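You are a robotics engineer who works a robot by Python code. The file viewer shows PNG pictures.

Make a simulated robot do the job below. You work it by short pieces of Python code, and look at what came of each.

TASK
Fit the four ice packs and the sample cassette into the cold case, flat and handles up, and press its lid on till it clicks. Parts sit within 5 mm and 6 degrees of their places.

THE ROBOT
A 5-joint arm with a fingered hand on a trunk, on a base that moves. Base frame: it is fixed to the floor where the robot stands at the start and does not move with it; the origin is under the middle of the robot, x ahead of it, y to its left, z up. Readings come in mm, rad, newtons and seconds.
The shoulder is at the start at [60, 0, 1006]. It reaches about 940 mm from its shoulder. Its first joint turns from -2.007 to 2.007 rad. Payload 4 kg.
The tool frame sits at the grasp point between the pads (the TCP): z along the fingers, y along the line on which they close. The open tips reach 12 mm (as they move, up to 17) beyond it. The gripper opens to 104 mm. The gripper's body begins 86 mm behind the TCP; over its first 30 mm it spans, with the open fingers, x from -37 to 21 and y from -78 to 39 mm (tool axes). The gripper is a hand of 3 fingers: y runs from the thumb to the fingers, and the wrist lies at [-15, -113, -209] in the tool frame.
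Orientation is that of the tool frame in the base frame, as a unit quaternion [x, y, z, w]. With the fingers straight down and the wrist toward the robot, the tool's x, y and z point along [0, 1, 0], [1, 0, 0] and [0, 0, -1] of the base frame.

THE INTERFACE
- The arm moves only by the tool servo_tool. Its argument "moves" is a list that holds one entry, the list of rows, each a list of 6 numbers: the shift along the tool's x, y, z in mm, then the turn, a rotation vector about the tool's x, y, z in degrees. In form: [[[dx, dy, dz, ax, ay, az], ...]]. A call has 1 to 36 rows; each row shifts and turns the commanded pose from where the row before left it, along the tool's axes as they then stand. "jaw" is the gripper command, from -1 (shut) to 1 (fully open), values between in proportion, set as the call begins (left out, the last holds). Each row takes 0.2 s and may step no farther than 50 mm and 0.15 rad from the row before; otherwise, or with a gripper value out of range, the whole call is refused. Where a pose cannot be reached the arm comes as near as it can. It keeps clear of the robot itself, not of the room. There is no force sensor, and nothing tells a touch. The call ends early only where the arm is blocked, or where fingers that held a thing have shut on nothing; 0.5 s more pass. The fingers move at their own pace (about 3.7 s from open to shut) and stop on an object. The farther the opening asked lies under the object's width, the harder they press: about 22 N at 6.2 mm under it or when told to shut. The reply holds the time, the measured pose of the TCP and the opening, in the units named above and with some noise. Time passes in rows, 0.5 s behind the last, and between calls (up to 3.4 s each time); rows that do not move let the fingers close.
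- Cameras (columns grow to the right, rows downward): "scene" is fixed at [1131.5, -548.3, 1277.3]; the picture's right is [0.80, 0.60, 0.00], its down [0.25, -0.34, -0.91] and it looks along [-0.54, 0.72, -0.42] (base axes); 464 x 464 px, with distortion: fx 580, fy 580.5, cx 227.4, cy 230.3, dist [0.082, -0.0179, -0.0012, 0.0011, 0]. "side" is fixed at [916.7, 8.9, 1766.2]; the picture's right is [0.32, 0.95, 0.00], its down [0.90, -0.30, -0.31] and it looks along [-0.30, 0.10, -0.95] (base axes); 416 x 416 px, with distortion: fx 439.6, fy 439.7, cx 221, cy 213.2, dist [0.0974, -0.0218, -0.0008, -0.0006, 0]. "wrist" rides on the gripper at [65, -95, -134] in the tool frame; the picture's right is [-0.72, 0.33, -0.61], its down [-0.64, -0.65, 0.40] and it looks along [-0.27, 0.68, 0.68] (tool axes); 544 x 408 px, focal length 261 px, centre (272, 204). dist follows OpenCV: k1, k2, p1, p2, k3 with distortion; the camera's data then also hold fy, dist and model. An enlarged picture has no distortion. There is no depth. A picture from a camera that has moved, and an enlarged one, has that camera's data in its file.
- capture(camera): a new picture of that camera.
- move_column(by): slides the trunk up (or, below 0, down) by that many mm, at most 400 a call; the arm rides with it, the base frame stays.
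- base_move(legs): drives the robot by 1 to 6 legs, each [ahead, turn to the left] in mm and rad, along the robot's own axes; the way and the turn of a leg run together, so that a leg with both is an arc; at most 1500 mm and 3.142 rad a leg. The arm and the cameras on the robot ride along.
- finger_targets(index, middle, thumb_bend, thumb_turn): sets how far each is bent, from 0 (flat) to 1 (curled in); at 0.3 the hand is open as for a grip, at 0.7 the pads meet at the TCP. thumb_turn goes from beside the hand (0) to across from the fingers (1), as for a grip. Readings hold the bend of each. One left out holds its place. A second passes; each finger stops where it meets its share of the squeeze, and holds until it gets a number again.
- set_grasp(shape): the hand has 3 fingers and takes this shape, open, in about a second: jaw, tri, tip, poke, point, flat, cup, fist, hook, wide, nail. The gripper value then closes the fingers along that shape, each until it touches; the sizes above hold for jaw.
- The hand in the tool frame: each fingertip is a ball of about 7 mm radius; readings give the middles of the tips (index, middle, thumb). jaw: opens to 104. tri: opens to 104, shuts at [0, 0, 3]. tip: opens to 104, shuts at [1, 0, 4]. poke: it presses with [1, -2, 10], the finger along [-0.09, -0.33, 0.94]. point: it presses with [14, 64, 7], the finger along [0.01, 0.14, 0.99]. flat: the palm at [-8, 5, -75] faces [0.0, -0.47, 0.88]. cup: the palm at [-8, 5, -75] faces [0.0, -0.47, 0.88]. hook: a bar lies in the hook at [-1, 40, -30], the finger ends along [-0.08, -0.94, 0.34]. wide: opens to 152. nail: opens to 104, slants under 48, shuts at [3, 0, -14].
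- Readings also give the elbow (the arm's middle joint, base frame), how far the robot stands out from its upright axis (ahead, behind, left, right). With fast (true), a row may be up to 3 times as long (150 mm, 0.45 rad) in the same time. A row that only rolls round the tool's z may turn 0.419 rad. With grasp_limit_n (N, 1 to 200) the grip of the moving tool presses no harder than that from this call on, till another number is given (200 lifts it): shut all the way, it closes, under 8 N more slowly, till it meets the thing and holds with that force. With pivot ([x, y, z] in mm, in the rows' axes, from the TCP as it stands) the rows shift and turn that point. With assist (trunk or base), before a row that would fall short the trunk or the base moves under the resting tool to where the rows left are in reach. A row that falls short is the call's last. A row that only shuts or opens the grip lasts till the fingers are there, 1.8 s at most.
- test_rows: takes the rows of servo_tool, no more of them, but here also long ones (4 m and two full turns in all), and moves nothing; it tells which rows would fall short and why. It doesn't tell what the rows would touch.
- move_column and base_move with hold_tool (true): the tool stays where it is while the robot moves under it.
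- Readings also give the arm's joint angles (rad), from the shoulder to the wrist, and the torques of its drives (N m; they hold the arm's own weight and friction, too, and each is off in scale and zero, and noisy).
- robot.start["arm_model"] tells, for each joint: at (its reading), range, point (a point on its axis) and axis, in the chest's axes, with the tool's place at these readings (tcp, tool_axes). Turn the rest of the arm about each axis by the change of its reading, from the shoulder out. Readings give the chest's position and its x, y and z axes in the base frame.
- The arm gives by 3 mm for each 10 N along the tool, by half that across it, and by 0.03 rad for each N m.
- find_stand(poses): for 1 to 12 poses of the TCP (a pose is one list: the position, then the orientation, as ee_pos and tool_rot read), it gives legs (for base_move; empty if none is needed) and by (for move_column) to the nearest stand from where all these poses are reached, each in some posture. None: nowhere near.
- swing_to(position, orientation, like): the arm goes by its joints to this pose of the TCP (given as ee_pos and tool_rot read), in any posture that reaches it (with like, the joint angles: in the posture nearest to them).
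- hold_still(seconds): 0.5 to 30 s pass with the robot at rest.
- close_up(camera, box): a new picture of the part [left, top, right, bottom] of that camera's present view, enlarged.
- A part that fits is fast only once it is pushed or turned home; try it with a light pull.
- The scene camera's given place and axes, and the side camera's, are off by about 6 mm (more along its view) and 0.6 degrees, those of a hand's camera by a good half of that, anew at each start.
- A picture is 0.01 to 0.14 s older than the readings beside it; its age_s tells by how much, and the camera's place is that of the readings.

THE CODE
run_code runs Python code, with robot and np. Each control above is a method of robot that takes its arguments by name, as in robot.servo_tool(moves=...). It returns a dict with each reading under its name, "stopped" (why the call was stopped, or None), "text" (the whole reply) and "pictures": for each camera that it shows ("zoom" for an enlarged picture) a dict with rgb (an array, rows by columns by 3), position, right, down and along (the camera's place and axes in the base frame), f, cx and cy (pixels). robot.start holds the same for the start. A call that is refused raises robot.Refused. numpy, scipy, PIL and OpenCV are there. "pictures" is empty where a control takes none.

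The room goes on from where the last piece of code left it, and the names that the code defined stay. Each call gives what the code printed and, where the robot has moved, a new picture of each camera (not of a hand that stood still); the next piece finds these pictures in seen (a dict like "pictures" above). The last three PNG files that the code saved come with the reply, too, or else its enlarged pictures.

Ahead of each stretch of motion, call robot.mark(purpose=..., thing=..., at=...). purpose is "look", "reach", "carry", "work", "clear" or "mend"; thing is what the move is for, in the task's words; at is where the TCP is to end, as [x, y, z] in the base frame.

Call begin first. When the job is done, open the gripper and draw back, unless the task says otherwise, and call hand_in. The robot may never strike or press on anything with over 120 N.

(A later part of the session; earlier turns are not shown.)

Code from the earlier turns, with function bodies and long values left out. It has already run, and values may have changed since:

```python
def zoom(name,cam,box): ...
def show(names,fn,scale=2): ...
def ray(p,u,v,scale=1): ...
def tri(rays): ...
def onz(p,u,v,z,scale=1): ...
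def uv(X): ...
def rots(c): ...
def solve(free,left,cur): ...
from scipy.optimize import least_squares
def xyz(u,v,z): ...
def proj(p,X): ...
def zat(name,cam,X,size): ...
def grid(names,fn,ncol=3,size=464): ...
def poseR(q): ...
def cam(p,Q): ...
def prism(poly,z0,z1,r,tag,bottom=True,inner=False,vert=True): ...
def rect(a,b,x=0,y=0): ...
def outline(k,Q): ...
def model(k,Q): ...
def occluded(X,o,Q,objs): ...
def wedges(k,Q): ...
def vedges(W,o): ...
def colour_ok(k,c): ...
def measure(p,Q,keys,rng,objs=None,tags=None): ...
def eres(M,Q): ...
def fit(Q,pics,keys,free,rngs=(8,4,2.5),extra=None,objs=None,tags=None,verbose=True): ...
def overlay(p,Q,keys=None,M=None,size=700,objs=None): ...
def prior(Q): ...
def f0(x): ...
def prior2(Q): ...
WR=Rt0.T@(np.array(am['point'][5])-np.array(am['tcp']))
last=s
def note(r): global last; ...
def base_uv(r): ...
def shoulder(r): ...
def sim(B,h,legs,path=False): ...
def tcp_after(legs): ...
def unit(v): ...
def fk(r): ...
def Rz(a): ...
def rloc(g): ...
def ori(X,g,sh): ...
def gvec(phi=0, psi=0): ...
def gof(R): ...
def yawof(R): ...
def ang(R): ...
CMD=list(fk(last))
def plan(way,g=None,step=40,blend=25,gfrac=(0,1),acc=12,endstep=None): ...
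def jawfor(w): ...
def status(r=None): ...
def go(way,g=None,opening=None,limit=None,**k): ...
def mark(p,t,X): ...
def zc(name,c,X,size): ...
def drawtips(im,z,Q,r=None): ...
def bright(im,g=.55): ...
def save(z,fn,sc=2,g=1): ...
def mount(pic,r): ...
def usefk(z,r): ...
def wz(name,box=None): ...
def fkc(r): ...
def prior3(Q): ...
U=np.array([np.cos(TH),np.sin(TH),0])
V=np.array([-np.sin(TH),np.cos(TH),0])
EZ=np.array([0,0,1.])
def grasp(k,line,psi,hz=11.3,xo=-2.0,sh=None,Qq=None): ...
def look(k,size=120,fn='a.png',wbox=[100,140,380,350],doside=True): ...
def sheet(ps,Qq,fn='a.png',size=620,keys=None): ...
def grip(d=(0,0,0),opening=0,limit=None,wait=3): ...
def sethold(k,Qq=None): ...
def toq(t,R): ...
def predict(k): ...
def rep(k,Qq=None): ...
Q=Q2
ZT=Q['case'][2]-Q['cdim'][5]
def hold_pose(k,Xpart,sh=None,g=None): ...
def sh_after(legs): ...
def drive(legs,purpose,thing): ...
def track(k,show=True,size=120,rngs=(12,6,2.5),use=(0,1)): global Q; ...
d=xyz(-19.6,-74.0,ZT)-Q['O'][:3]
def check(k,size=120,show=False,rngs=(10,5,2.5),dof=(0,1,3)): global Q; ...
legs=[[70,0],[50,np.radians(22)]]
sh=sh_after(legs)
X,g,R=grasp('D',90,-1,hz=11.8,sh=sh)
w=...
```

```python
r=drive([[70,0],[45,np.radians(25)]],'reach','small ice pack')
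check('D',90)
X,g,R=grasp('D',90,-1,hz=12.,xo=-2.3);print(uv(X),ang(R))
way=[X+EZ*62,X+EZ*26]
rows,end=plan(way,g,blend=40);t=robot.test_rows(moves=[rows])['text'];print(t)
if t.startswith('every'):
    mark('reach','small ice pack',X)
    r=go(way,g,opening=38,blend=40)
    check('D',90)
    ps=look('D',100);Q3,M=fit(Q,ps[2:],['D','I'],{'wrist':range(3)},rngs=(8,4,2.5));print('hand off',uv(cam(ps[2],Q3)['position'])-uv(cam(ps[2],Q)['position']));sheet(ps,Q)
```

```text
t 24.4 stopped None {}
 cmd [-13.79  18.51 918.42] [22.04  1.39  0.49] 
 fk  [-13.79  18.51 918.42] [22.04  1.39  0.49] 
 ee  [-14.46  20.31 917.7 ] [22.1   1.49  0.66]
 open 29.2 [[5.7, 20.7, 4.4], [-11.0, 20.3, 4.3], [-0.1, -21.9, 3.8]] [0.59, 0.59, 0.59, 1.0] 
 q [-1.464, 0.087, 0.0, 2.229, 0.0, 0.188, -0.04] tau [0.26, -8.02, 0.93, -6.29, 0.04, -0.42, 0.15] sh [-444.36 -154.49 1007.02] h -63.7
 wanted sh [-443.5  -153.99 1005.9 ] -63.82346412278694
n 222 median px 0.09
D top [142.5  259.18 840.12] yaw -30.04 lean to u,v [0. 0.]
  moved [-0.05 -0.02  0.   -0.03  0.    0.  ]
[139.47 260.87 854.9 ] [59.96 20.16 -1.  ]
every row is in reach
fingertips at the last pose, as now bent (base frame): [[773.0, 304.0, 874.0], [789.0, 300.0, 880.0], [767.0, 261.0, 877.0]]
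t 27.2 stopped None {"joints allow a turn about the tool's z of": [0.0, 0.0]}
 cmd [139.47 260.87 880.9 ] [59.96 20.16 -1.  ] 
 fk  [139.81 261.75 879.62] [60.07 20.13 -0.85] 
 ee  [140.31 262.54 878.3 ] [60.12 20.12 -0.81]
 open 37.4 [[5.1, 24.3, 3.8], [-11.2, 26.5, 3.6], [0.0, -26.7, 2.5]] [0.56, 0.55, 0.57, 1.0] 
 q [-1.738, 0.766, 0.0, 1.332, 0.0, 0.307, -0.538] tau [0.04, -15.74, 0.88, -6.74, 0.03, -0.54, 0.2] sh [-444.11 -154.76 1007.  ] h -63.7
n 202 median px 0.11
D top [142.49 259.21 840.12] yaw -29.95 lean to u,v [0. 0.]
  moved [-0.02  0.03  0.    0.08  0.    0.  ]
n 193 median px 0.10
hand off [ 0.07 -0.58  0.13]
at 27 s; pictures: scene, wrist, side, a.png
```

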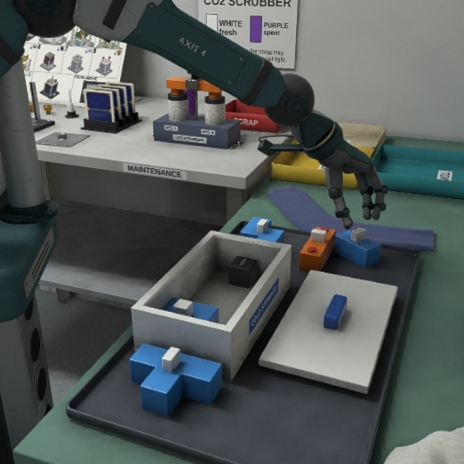

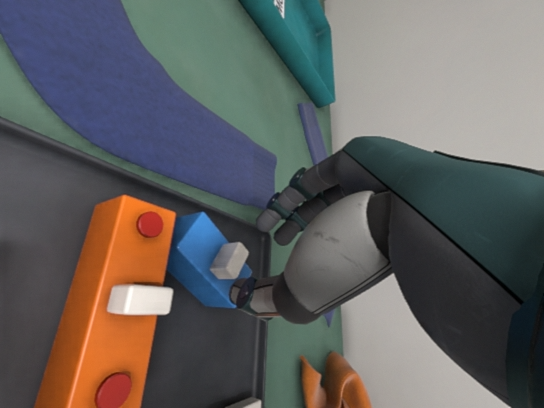

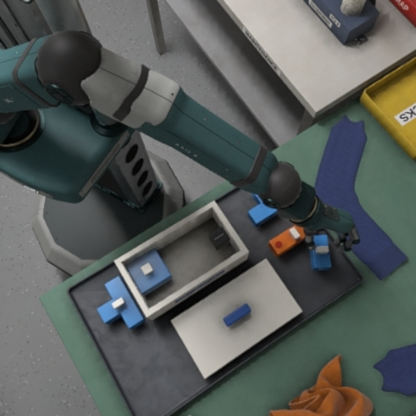

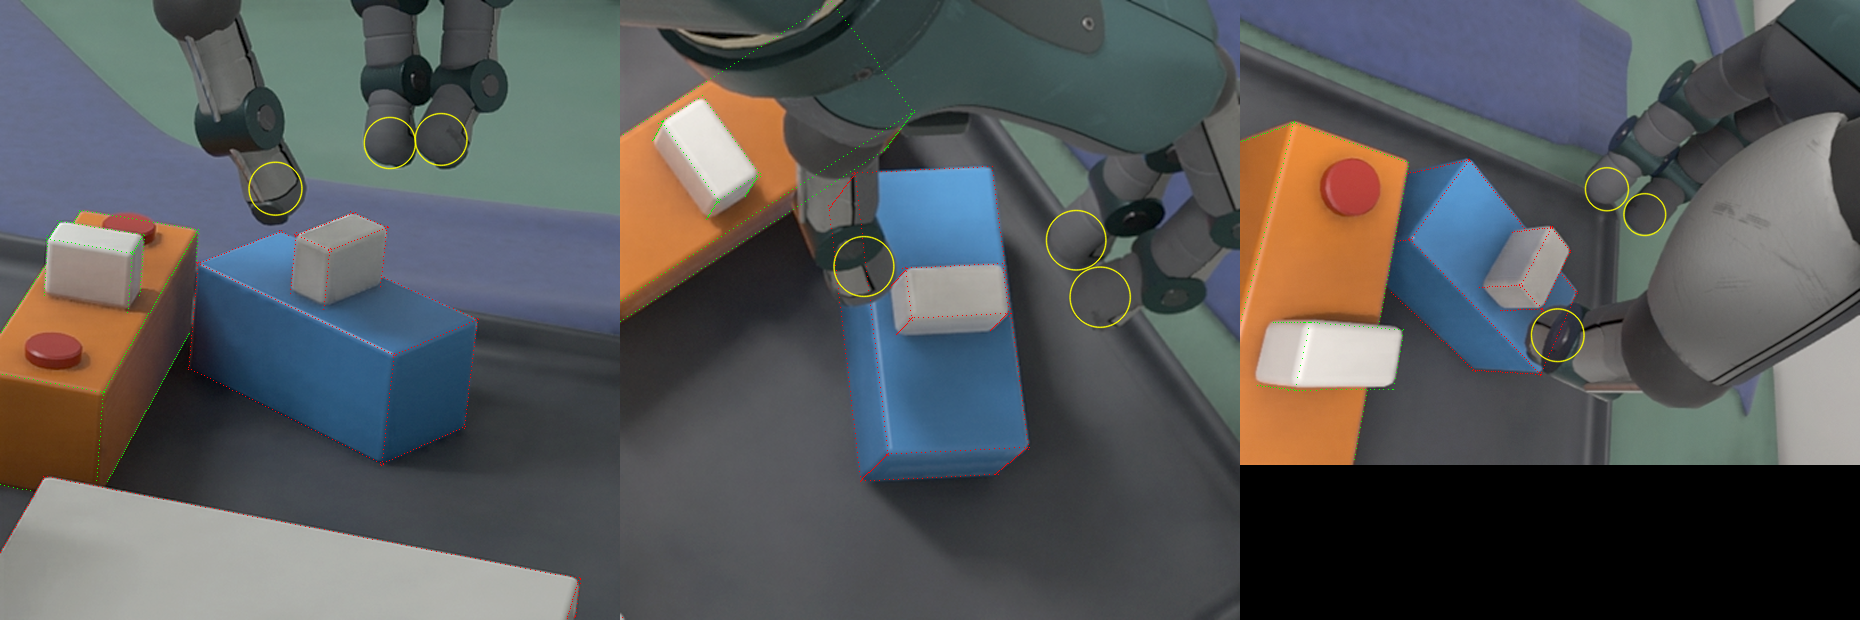

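```python
X2=X+R[:,1]*0.6+EZ*.4
r=go([X2],step=14,acc=6,endstep=4)
r=grip(limit=8)
ps=look('D',100);Q,M=fit(Q,ps[:2],['D'],{'D':range(6)},rngs=(8,4,2.5));rep('D');sethold('D');sheet(ps,Q)
```

```text
t 28.5 stopped None {"joints allow a turn about the tool's z of": [0.0, 0.0]}
 cmd [139.77 261.39 855.31] [60.01 20.16 -1.  ] 
 fk  [138.66 260.03 855.17] [60.01 20.18 -0.95] 
 ee  [139.05 261.21 853.1 ] [60.01 20.12 -0.83]
 open 37.4 [[5.1, 24.3, 3.8], [-11.2, 26.5, 3.6], [0.0, -26.7, 2.5]] [0.56, 0.55, 0.57, 1.0] 
 q [-1.737, 0.794, 0.0, 1.358, 0.0, 0.251, -0.538] tau [-0.18, -15.89, 1.06, -6.57, 0.02, -0.53, 0.16] sh [-444.11 -154.76 1007.  ] h -63.7
t 30.2 stopped None {"joints allow a turn about the tool's z of": [0.0, 0.0]}
 cmd [139.77 261.39 855.31] [60.01 20.16 -1.  ] 
 fk  [138.6  260.96 854.58] [60.07 20.18 -0.95] 
 ee  [139.15 261.59 852.9 ] [60.01 20.12 -0.83]
 open 21.7 [[5.9, 16.8, 4.4], [-11.8, 17.4, 3.8], [0.4, -17.3, 3.3]] [0.62, 0.62, 0.62, 1.0] 
 q [-1.738, 0.796, 0.0, 1.356, 0.0, 0.251, -0.538] tau [0.01, -15.36, 1.01, -6.87, 0.02, -0.5, 0.18] sh [-444.09 -154.66 1007.  ] h -63.7
n 167 median px 0.09
D top [141.92 258.71 840.31] yaw -31.17 lean to u,v [0.28 0.64]
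in tool [ 1.16 -0.53 14.77] lean [20.11 -1.64]
at 30 s; pictures: scene, wrist, side, a.png
```

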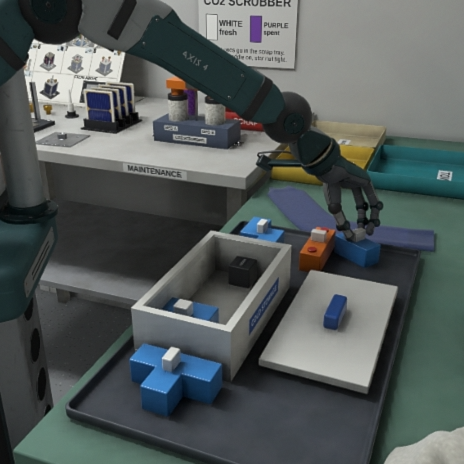

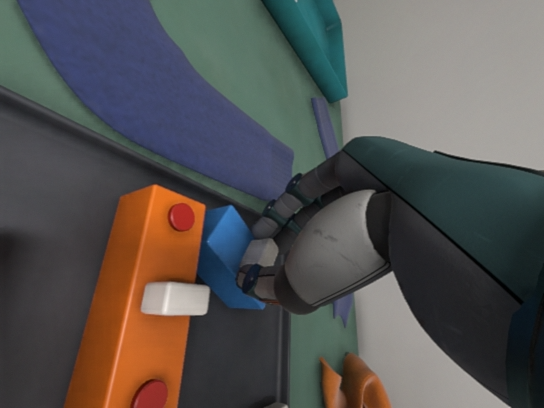

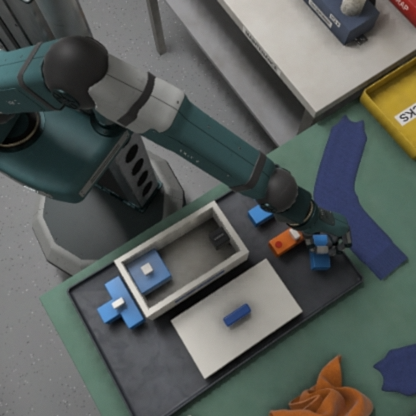

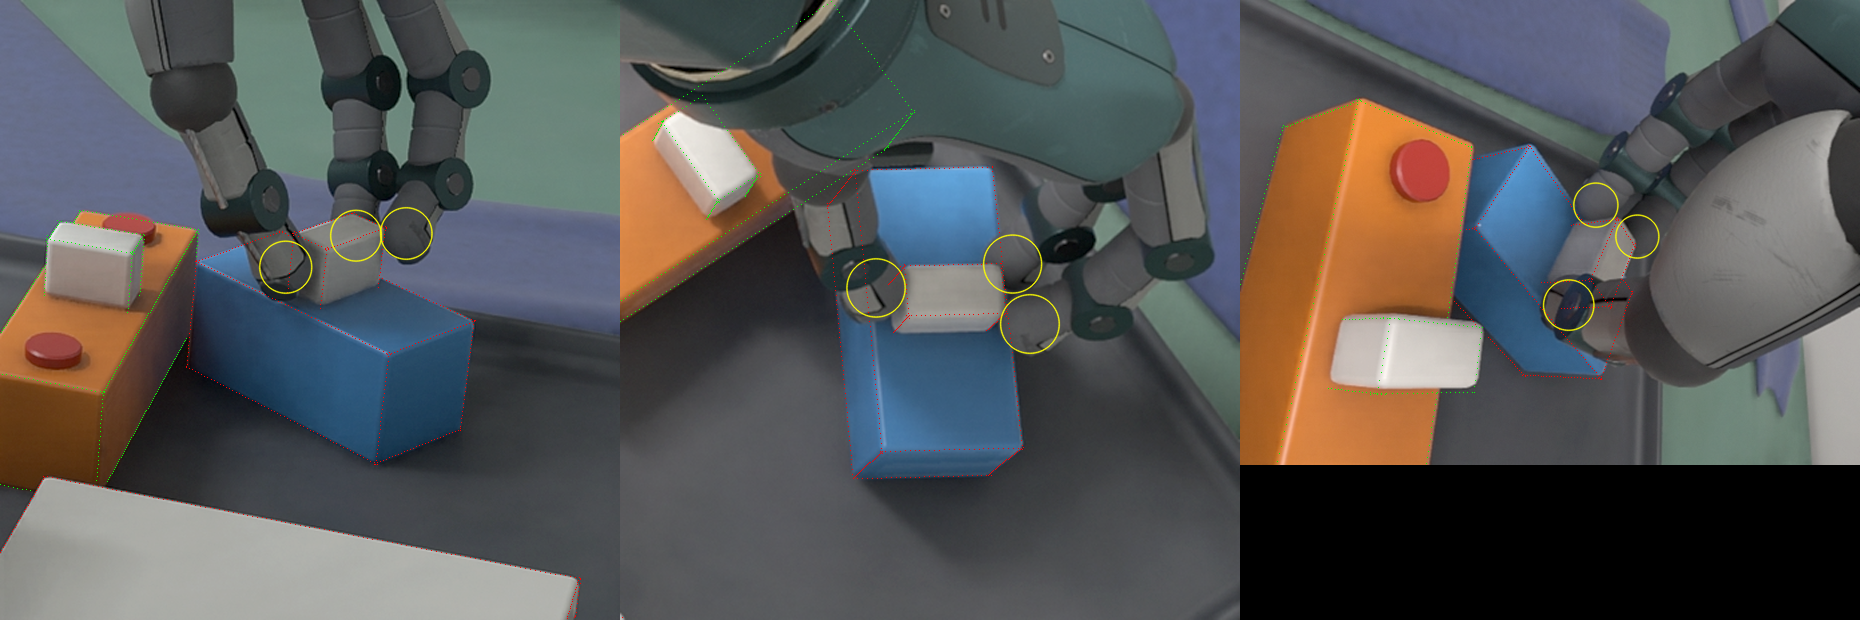

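```python
ZP=840.12
spot=xyz(100,-184,ZP);X,g,R,yw=hold_pose('D',spot);print(yw)
mark('carry','small ice pack',X)
r=go([CMD[0]+EZ*62,xyz(120,-120,915),X+EZ*50,X+EZ*8],g,blend=28,step=36,acc=8,endstep=5)
ps=track('D')
```

```text
-69.65467879772109
t 34.9 stopped None {"joints allow a turn about the tool's z of": [0.0, 0.0]}
 cmd [  98.64 -180.25  862.4 ] [21.59 20.11 -1.64] 
 fk  [  97.66 -180.44  863.34] [21.59 20.05 -1.51] 
 ee  [  97.27 -178.41  862.3 ] [21.76 20.02 -1.58]
 open 19.9 [[5.9, 16.8, 4.4], [-11.8, 17.4, 3.8], [0.4, -17.3, 3.3]] [0.63, 0.62, 0.63, 1.0] 
 q [-1.073, 0.363, 0.0, 2.086, 0.0, -0.054, -0.529] tau [0.12, -10.77, 0.99, -6.25, 0.02, -0.63, 0.13] sh [-444.14 -154.85 1006.99] h -63.7
D top [  98.98 -184.19  849.06] yaw -69.65 lean to u,v [ 0.14 -0.  ]
n 179 median px 0.16
D top [  99.76 -184.37  849.05] yaw -70.76 lean to u,v [-1.34  0.09]
in tool [ 0.74  0.13 14.95] lean [19.47 -0.3 ]
at 35 s; pictures: scene, wrist, side, a.png
```

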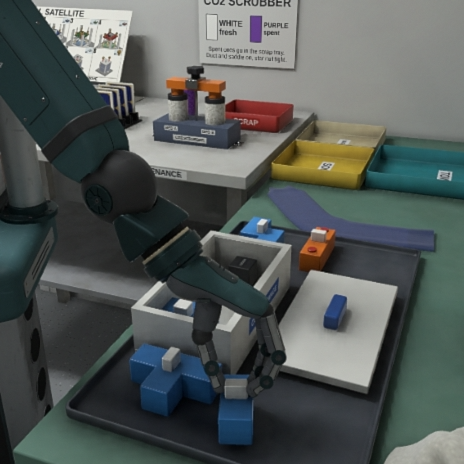

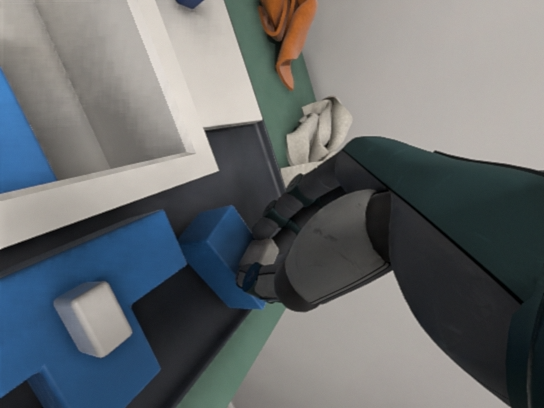

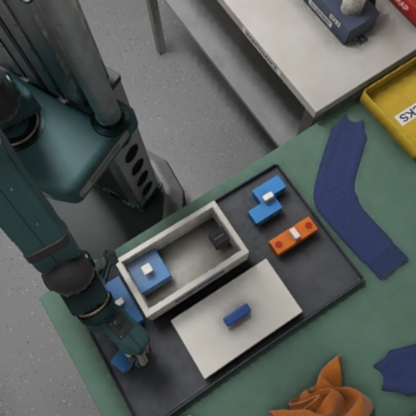

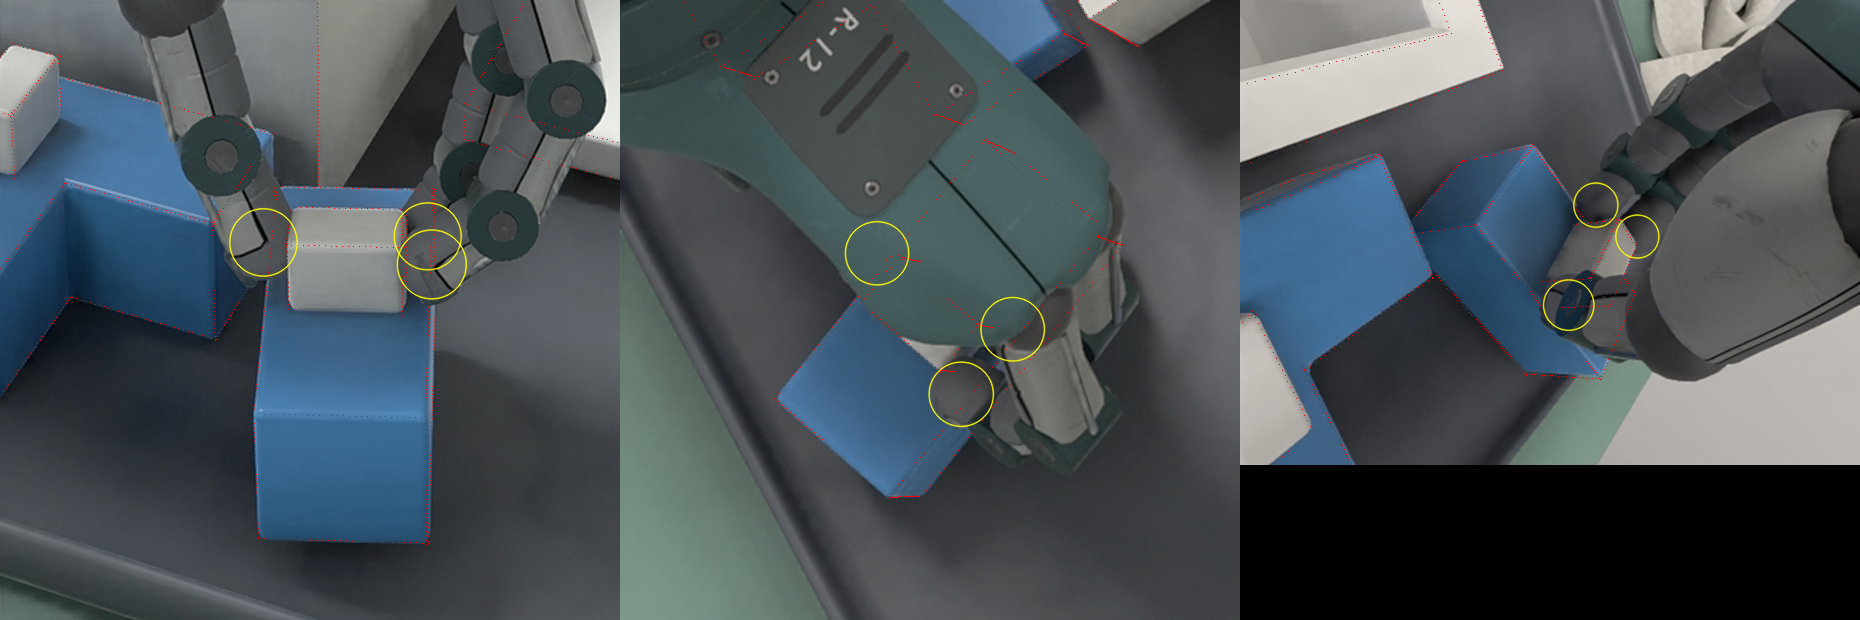

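```python
r=go([CMD[0]-EZ*(Q['D'][2]-ZP)],gvec(19.7,-.6),step=6,acc=4)
mark('clear','small ice pack',CMD[0]+EZ*30)
r=grip(opening=32)
Q['D'][[2,4,5]]=[ZP,0,0]
X,g,R=grasp('T',0,-1,hz=11.8,xo=-1.7);print(uv(X),ang(R))
mark('reach','T-shaped ice pack',X)
r=go([CMD[0]+EZ*36,X+EZ*36,X+EZ*22],g,blend=14,step=25,acc=8,gfrac=(.15,.85))
check('D');check('T')
ps=look('T');sheet(ps,Q)
```

```text
t 35.7 stopped None {"joints allow a turn about the tool's z of": [0.0, 0.0]}
 cmd [  98.64 -180.25  853.47] [21.66 19.7  -0.6 ] 
 fk  [  99.03 -179.25  854.65] [21.61 19.62 -0.71] 
 ee  [  98.29 -178.46  853.3 ] [21.64 19.61 -0.6 ]
 open 19.9 [[5.9, 16.8, 4.4], [-11.8, 17.4, 3.8], [0.4, -17.3, 3.3]] [0.63, 0.62, 0.63, 1.0] 
 q [-1.075, 0.387, 0.0, 2.073, 0.0, -0.049, -0.527] tau [-0.24, -10.25, 1.1, -5.58, 0.04, -0.52, 0.19] sh [-444.11 -154.76 1007.  ] h -63.7
t 36.7 stopped None {"joints allow a turn about the tool's z of": [0.0, 0.0]}
 cmd [  98.64 -180.25  853.47] [21.66 19.7  -0.6 ] 
 fk  [  99.04 -179.24  854.68] [21.61 19.61 -0.71] 
 ee  [  98.31 -178.36  852.9 ] [21.64 19.61 -0.6 ]
 open 32.0 [[6.3, 22.8, 3.9], [-11.0, 23.3, 3.7], [0.6, -24.3, 3.6]] [0.58, 0.57, 0.58, 1.0] 
 q [-1.075, 0.387, 0.0, 2.073, 0.0, -0.049, -0.527] tau [0.19, -10.61, 1.05, -5.45, 0.03, -0.5, 0.15] sh [-444.11 -154.76 1007.  ] h -63.7
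[   6.9  -155.08  855.68] [-0.01  1.37 -1.  ]
t 39.1 stopped None {"joints allow a turn about the tool's z of": [0.0, 0.0]}
 cmd [   6.9  -155.08  877.68] [-0.01  1.37 -1.  ] 
 fk  [   6.83 -155.45  878.8 ] [ 0.27  1.59 -0.99] 
 ee  [   6.19 -154.74  878.2 ] [ 0.25  1.61 -1.1 ]
 open 32.2 [[6.3, 22.8, 3.9], [-11.2, 24.5, 3.7], [0.6, -24.3, 3.6]] [0.58, 0.57, 0.58, 1.0] 
 q [-1.08, 0.133, 0.0, 2.328, 0.0, 0.017, -0.045] tau [0.44, -7.34, 0.93, -5.63, 0.01, -0.54, 0.09] sh [-444.11 -154.76 1007.  ] h -63.7
n 282 median px 0.15
D top [ 100.39 -183.93  840.12] yaw -70.60 lean to u,v [0. 0.]
  moved [0.5  0.59 0.   0.16 0.   0.  ]
n 248 median px 0.09
T top [   7.01 -156.94  840.12] yaw -0.01 lean to u,v [0. 0.]
  moved [ 0.06 -0.05  0.   -0.01  0.    0.  ]
at 39 s; pictures: scene, wrist, side, a.png
```

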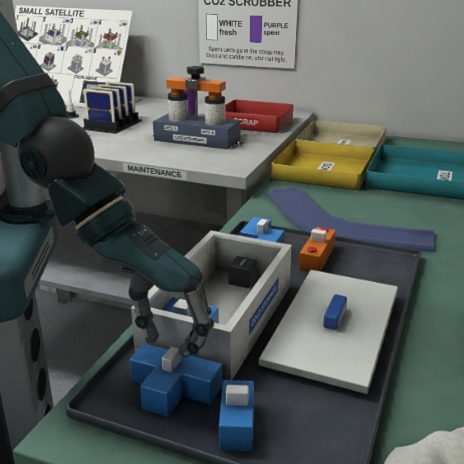

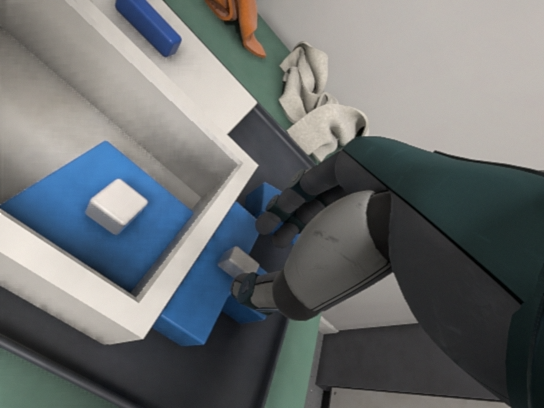

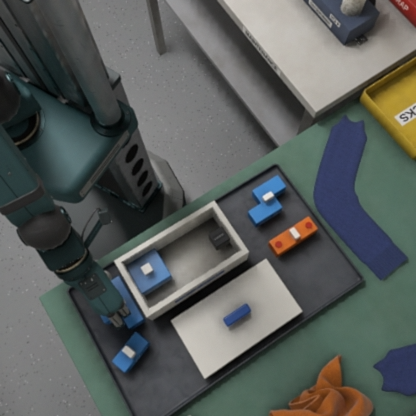

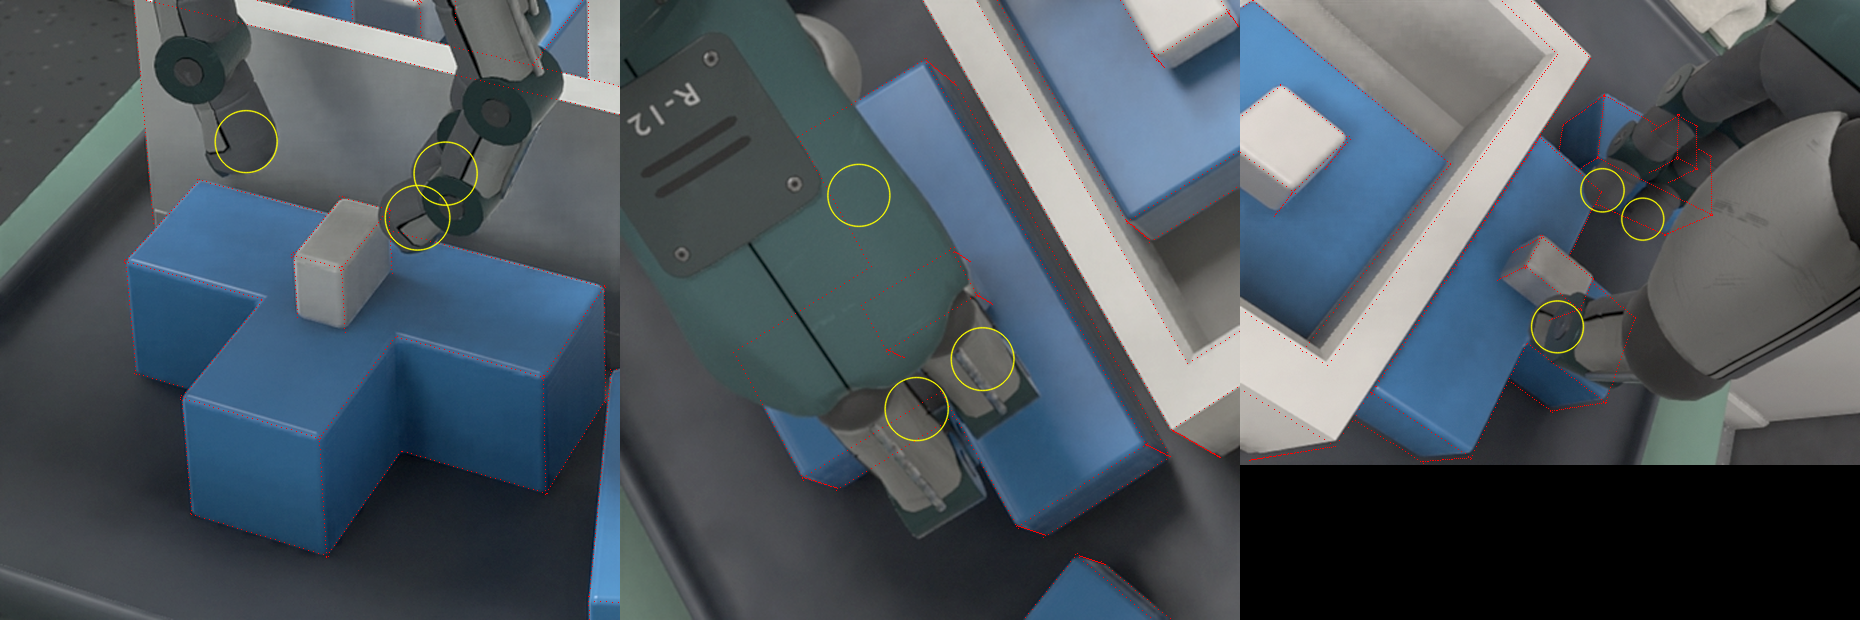

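```python
r=go([X+U*.6-EZ*.6],opening=24,step=14,acc=6,endstep=4)
r=grip(limit=10)
ps=look('T');Q,M=fit(Q,ps[:2],['T'],{'T':range(6)},rngs=(8,4,2.5));rep('T');sethold('T')
if 5<last['opening']<15:
    X=CMD[0]+EZ*90-V*3;mark('carry','T-shaped ice pack',X)
    r=go([X],step=25,acc=7)
    ps=track('T')
def tabledist(B): return np.hypot(np.maximum(-114-B[:,0],0),np.maximum(-295-B[:,1],0))
B,h=base_uv(last);print(B,np.degrees(h))
tT=xyz(-27.07,54.13,ZT)
def lg(x): return [[55,np.radians(-30)],[x[0],0],[x[1],np.radians(30)-h]]
so=least_squares(lambda x:[(hold_pose('T',tT,sh_after(lg(x)))[3]-90)*10,sim(B,h,lg(x))[0][1]+645],[100.,590.],diff_step=1e-3);legs=lg(so.x);pa=sim(B,h,legs,True);print(legs,pa[-1],tabledist(pa).min())
```

```text
t 40.5 stopped None {"joints allow a turn about the tool's z of": [0.0, 0.0]}
 cmd [   7.5  -155.08  855.08] [-0.    1.37 -1.  ] 
 fk  [   7.71 -155.54  855.51] [ 0.27  1.59 -1.  ] 
 ee  [   6.85 -154.18  853.4 ] [ 0.25  1.59 -0.94]
 open 23.5 [[6.3, 18.7, 3.8], [-11.9, 20.3, 3.7], [0.2, -20.6, 2.9]] [0.61, 0.61, 0.61, 1.0] 
 q [-1.08, 0.194, 0.0, 2.34, 0.0, -0.056, -0.045] tau [-0.04, -8.08, 1.16, -4.79, -0.01, -0.49, 0.14] sh [-444.23 -154.83 1007.  ] h -63.7
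t 41.9 stopped None {"joints allow a turn about the tool's z of": [0.0, 0.0]}
 cmd [   7.5  -155.08  855.08] [-0.    1.37 -1.  ] 
 fk  [   7.74 -155.4   855.5 ] [ 0.28  1.6  -0.99] 
 ee  [   6.68 -154.04  853.3 ] [ 0.25  1.59 -0.94]
 open 8.4 [[5.9, 10.9, 3.9], [-11.0, 12.0, 3.6], [0.0, -11.8, 2.9]] [0.67, 0.67, 0.67, 1.0] 
 q [-1.08, 0.194, 0.0, 2.34, 0.0, -0.056, -0.045] tau [0.16, -8.61, 1.09, -5.12, 0.0, -0.55, 0.14] sh [-444.2  -154.73 1007.01] h -63.7
n 221 median px 0.08
T top [   7.02 -157.01  840.13] yaw 0.02 lean to u,v [-0.05 -0.06]
in tool [-1.18 -1.   15.39] lean [ 1.66 -0.95]
t 43.6 stopped None {"joints allow a turn about the tool's z of": [0.0, 0.0]}
 cmd [   7.5  -158.08  945.08] [-0.39  1.37 -1.  ] 
 fk  [   6.26 -159.01  946.13] [-0.19  1.59 -0.99] 
 ee  [   6.24 -157.84  945.1 ] [-0.23  1.59 -0.95]
 open 8.2 [[5.9, 10.9, 3.9], [-11.0, 12.0, 3.6], [0.0, -11.8, 2.9]] [0.66, 0.67, 0.67, 1.0] 
 q [-1.072, -0.01, 0.0, 2.258, 0.0, 0.23, -0.045] tau [0.29, -7.04, 1.1, -7.41, 0.0, -0.57, 0.12] sh [-444.21 -154.73 1007.  ] h -63.7
T top [   5.52 -160.62  930.76] yaw -0.45 lean to u,v [-0.05 -0.07]
n 272 median px 0.15
T top [   5.94 -161.1   930.82] yaw -0.16 lean to u,v [1.63 1.4 ]
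in tool [-1.67 -0.57 15.36] lean [ 0.19 -2.62]
[-470.82 -100.96] -63.66850560840168
[[55, np.float64(-0.5235987755982988)], [np.float64(77.76364756365948), 0], [np.float64(634.7238909412445), np.float64(1.6348238282893837)]] [ -77.63 -645.     -0.  ] 335.48697555880625
at 44 s; pictures: scene, wrist, side, a.png
```

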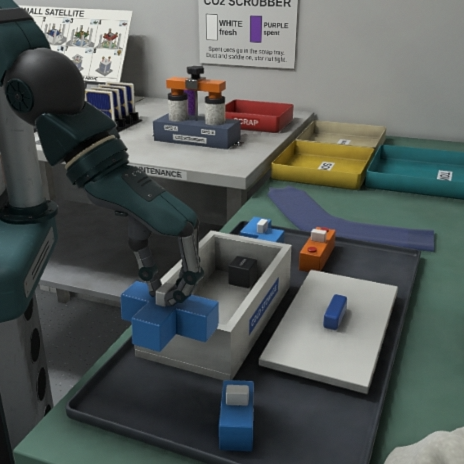

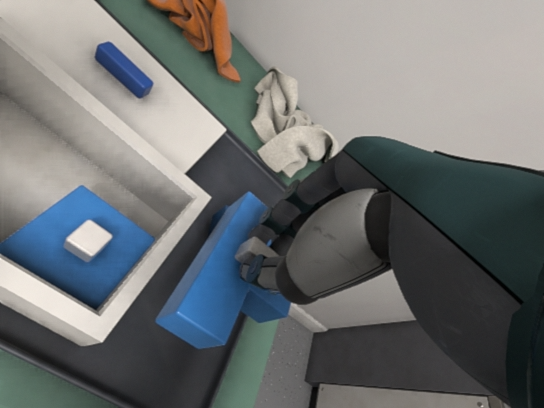

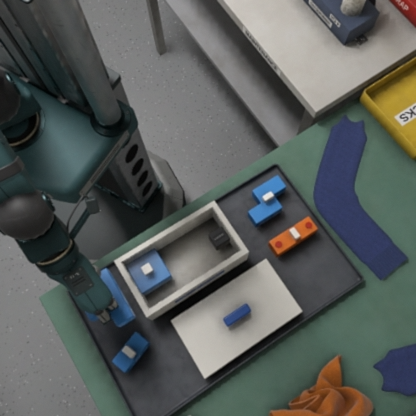

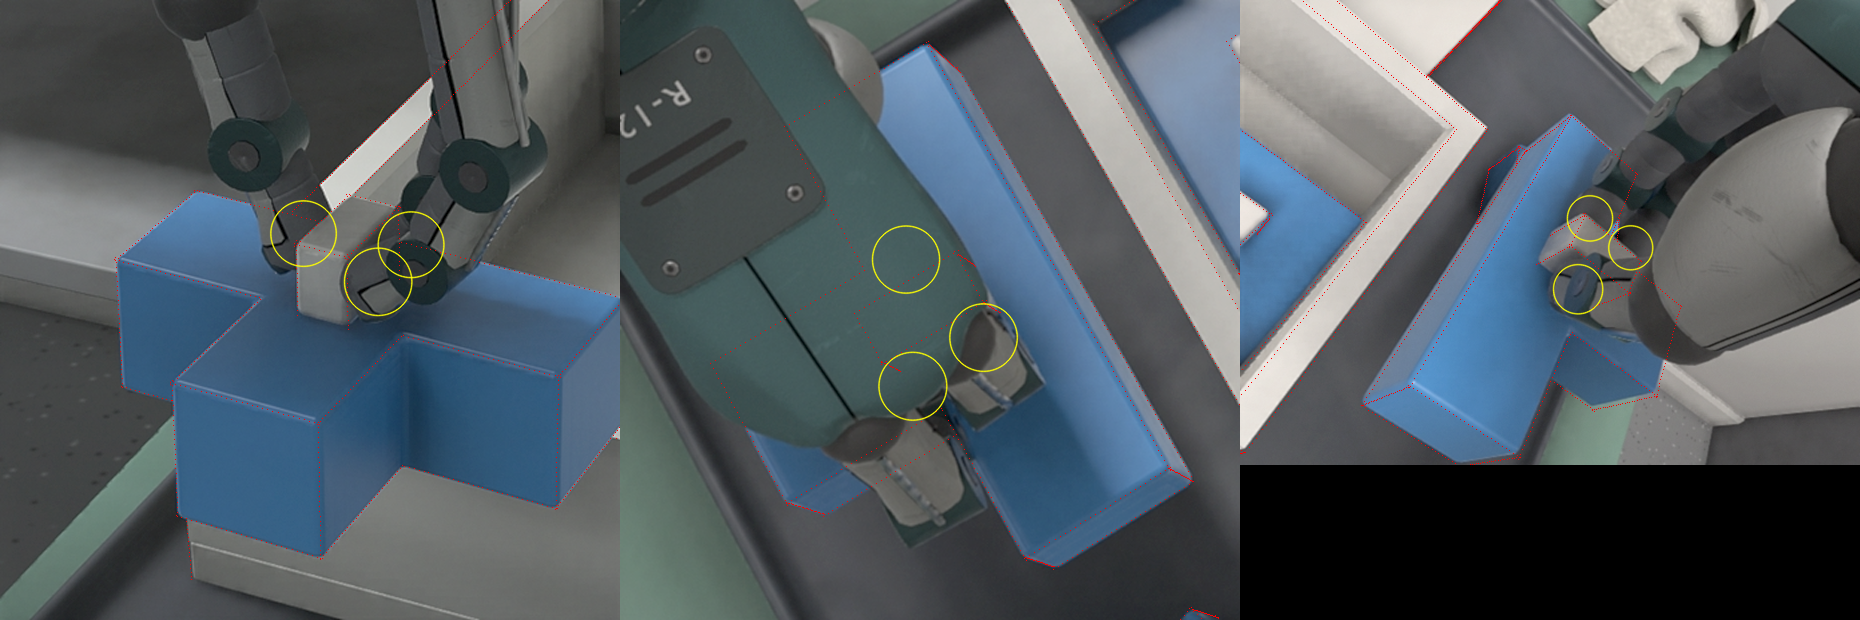

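```python
def lg(x): return [[50,np.radians(-33)],[x[0],0],[x[1],np.radians(33)-h]]
so=least_squares(lambda x:[(hold_pose('T',tT,sh_after(lg(x)))[3]-90)*10,sim(B,h,lg(x))[0][1]+650],[100.,590.],diff_step=1e-3);legs=lg(so.x);pa=sim(B,h,legs,True);print(legs,pa[-1],tabledist(pa).min())
r=drive(legs,'carry','T-shaped ice pack')
predict('T');rep('T');print(hold_pose('T',tT)[3])
z=wz('lw',[100,140,380,350]);sheet([z],Q)
```

```text
[[50, np.float64(-0.5759586531581288)], [np.float64(60.60639286455645), 0], [np.float64(665.4627061756387), np.float64(1.6871837058492134)]] [ -77.66 -650.     -0.  ] 340.81965062387917
t 50.4 stopped None {'cut short': 'leg 3'}
 cmd [ 184.29 -225.35  944.58] [67.03  1.55 -1.04] 
 fk  [ 184.29 -225.35  944.58] [67.03  1.55 -1.04] 
 ee  [ 183.96 -225.62  944.5 ] [67.04  1.65 -0.93]
 open 8.2 [[4.8, 11.0, 5.0], [-11.0, 12.0, 3.6], [0.0, -11.8, 2.9]] [0.67, 0.67, 0.67, 1.0] 
 q [-1.072, -0.01, 0.0, 2.257, 0.0, 0.23, -0.044] tau [-0.27, -7.28, 0.97, -7.12, 0.02, -0.63, 0.17] sh [   6.09 -639.53 1005.09] h 3.6
 wanted sh [ -17.66 -650.   1007.  ] -7.63333123551244e-14
T top [ 186.09 -226.44  929.27] yaw 67.05 lean to u,v [-0.64  1.98]
91.95609971055188
at 50 s; pictures: scene, wrist, side, a.png
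```

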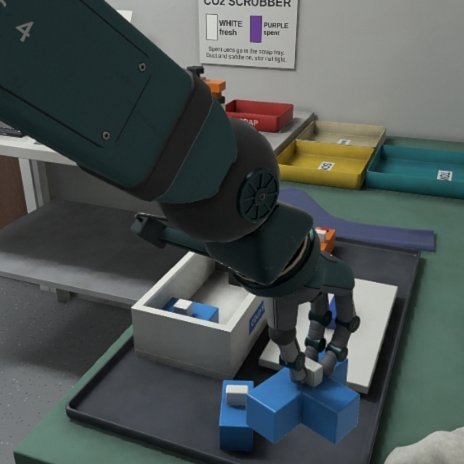

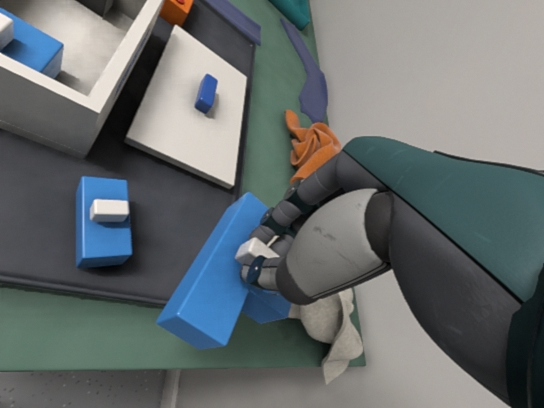

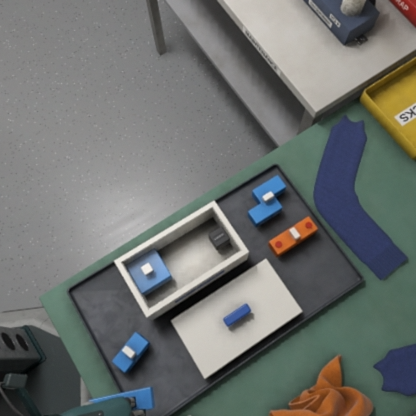

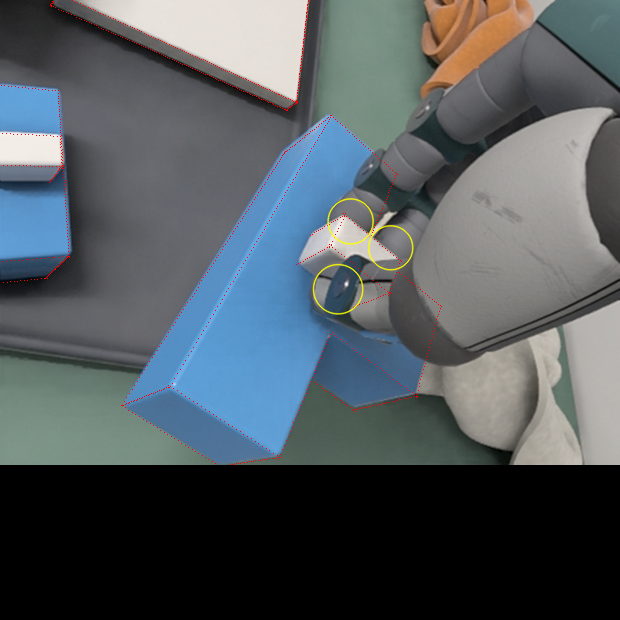

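```python
def track(k,show=True,size=120,rngs=(12,6,2.5),wrist=True):
    global Q
    predict(k);rep(k);ps=look(k,size);q0=Q[k].copy()
    if wrist:
        Q['fx']=np.zeros(6);ps[2]['fix']='fx'
        Q,M=fit(Q,ps,[k],{k:range(6),'fx':range(6)},rngs=rngs,extra=lambda Q:Q['fx']/np.array([.8,.8,.8,.08,.08,.08]));print(' fx',Q['fx'],[(m[0]['cam'],len(m[2])) for m in M])
    else: Q,M=fit(Q,ps[:2],[k],{k:range(6)},rngs=rngs)
    rep(k);sethold(k)
    if show: sheet(ps,Q)
    return ps
ps=track('T',size=140);print(hold_pose('T',tT)[3])
```

```text
T top [ 186.09 -226.44  929.27] yaw 67.05 lean to u,v [-0.64  1.98]
n 383 median px 0.09
 fx [ 0.81  0.32 -1.86 -0.02 -0.01 -0.04] [('scene', 167), ('side', 82), ('wrist', 134)]
T top [ 185.29 -227.23  930.88] yaw 67.73 lean to u,v [-0.71  1.84]
in tool [-1.28 -1.59 13.72] lean [ 0.17 -2.46]
92.58438001622872
at 50 s; pictures: a.png
```

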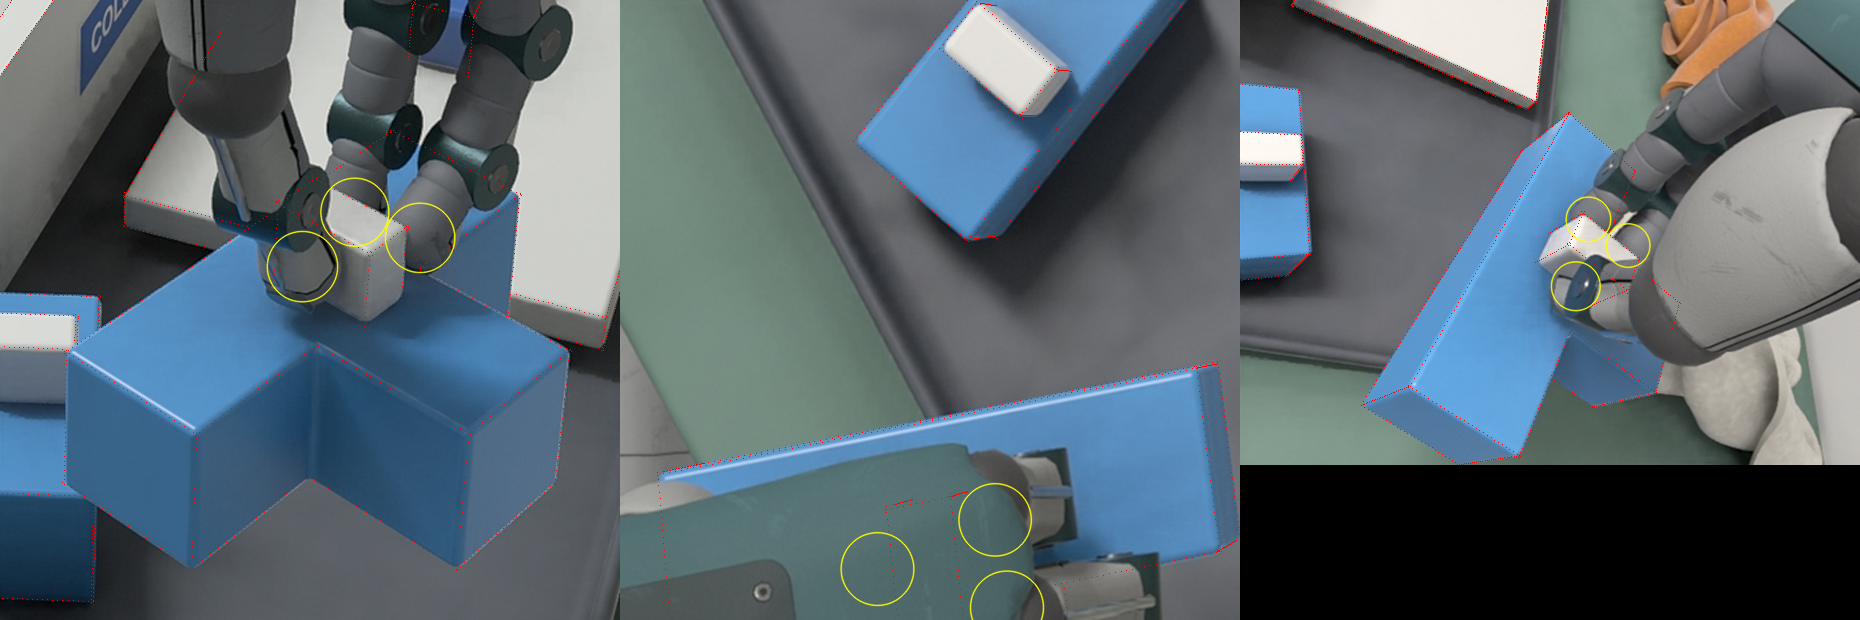

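```python
X,g,R,yw=hold_pose('T',tT+U*2.5-V*3+EZ*(33.5+6),g=gvec(-1.5,-2.4));print(yw)
mark('carry','T-shaped ice pack',X-EZ*39)
r=go([np.r_[X[:2],946],X],g,blend=12,step=32,acc=8,endstep=3,gfrac=(0,.8))
ps=track('T')
```

```text
90.18282915251237
t 54.4 stopped None {"joints allow a turn about the tool's z of": [0.0, 0.0]}
 cmd [-25.48  52.15 906.05] [89.36 -1.5  -2.4 ] 
 fk  [-26.62  51.21 906.61] [89.3  -1.61 -2.59] 
 ee  [-26.97  51.72 908.4 ] [89.26 -1.55 -2.49]
 open 8.2 [[4.8, 11.0, 5.0], [-11.0, 12.0, 3.6], [0.0, -11.8, 2.9]] [0.67, 0.67, 0.67, 1.0] 
 q [-1.531, 0.667, 0.0, 1.408, 0.0, 0.375, 0.044] tau [-0.01, -15.11, 0.87, -8.1, 0.03, -0.59, 0.2] sh [   5.82 -639.36 1005.1 ] h 3.6
T top [-25.74  50.23 892.8 ] yaw 90.13 lean to u,v [ 1.77 -0.15]
n 280 median px 0.11
 fx [ 0.52 -0.22 -1.66 -0.01  0.01 -0.01] [('scene', 123), ('side', 78), ('wrist', 79)]
T top [-26.35  50.48 892.95] yaw 90.49 lean to u,v [1.34 0.13]
in tool [-0.66 -1.34 13.59] lean [-0.27 -2.73]
at 54 s; pictures: scene, wrist, side, a.png
```

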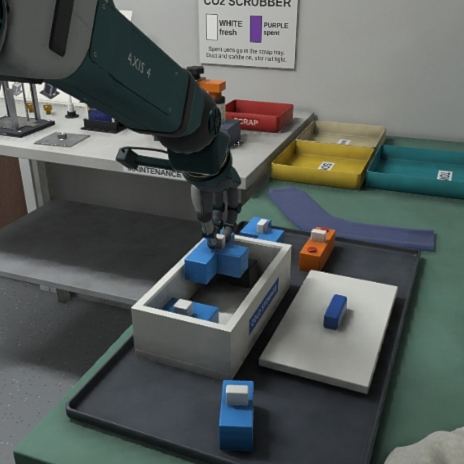

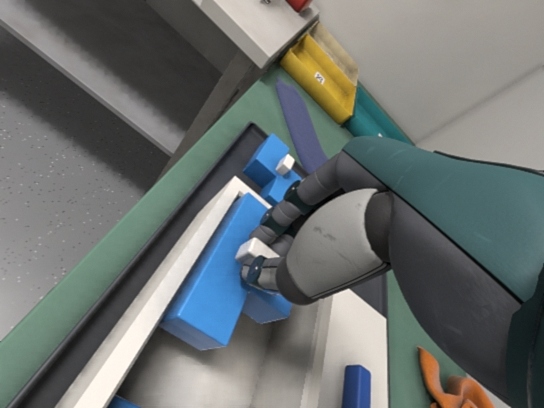

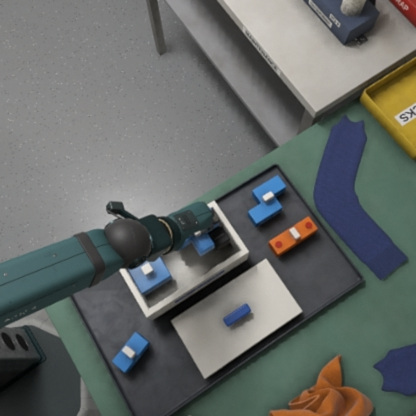

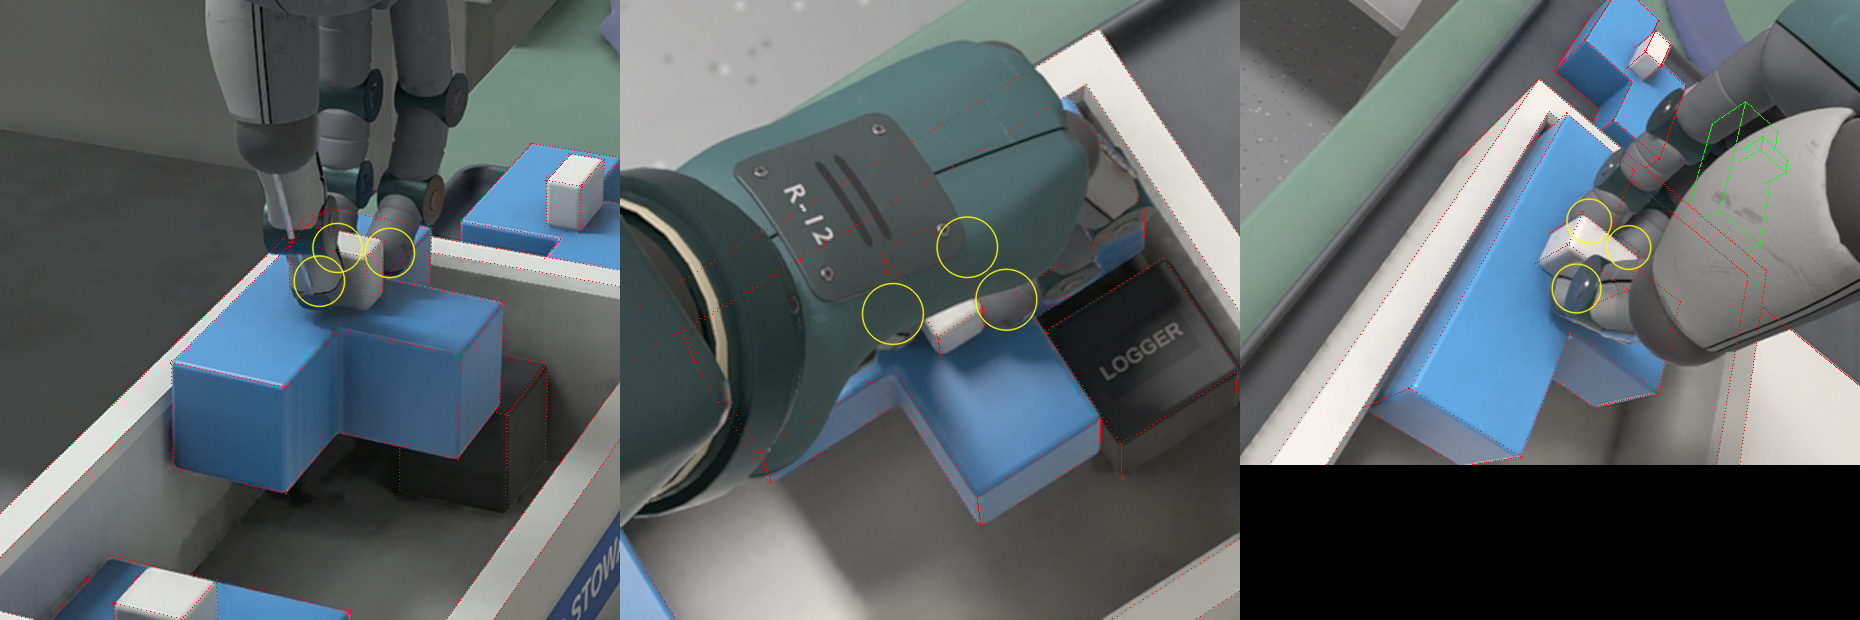

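```python
c=CMD[0].copy();dz=Q['T'][2]-ZT
X=c-U*1.7+V*5.0-EZ*dz
mark('carry','T-shaped ice pack',X)
r=go([c-U*1.1-EZ*4,c-U*1.1+V*1-EZ*(dz-4),X],blend=3,step=9,acc=4,endstep=2)
ps=track('T',rngs=(8,4,2.5))
```

```text
t 56.2 stopped None {"joints allow a turn about the tool's z of": [0.0, 0.0]}
 cmd [-27.18  57.15 865.84] [89.47 -1.5  -2.4 ] 
 fk  [-28.79  55.27 864.44] [89.43 -1.64 -2.42] 
 ee  [-28.03  55.7  867.2 ] [89.37 -1.66 -2.5 ]
 open 8.3 [[4.4, 10.2, 4.2], [-11.0, 12.0, 3.6], [0.0, -11.8, 2.9]] [0.67, 0.67, 0.67, 1.0] 
 q [-1.534, 0.737, 0.0, 1.414, 0.0, 0.302, 0.045] tau [-0.14, -15.28, 1.0, -7.35, 0.02, -0.55, 0.16] sh [   5.87 -639.57 1005.1 ] h 3.6
T top [-28.52  54.5  850.79] yaw 90.62 lean to u,v [1.37 0.3 ]
n 128 median px 0.12
 fx [ 1.79 -0.46 -0.87  0.    0.06 -0.01] [('scene', 45), ('side', 20), ('wrist', 63)]
T top [-27.59  54.89 852.24] yaw 90.55 lean to u,v [0.09 0.04]
in tool [-1.55 -0.88 12.13] lean [-1.55 -2.46]
at 56 s; pictures: scene, wrist, side, a.png
```

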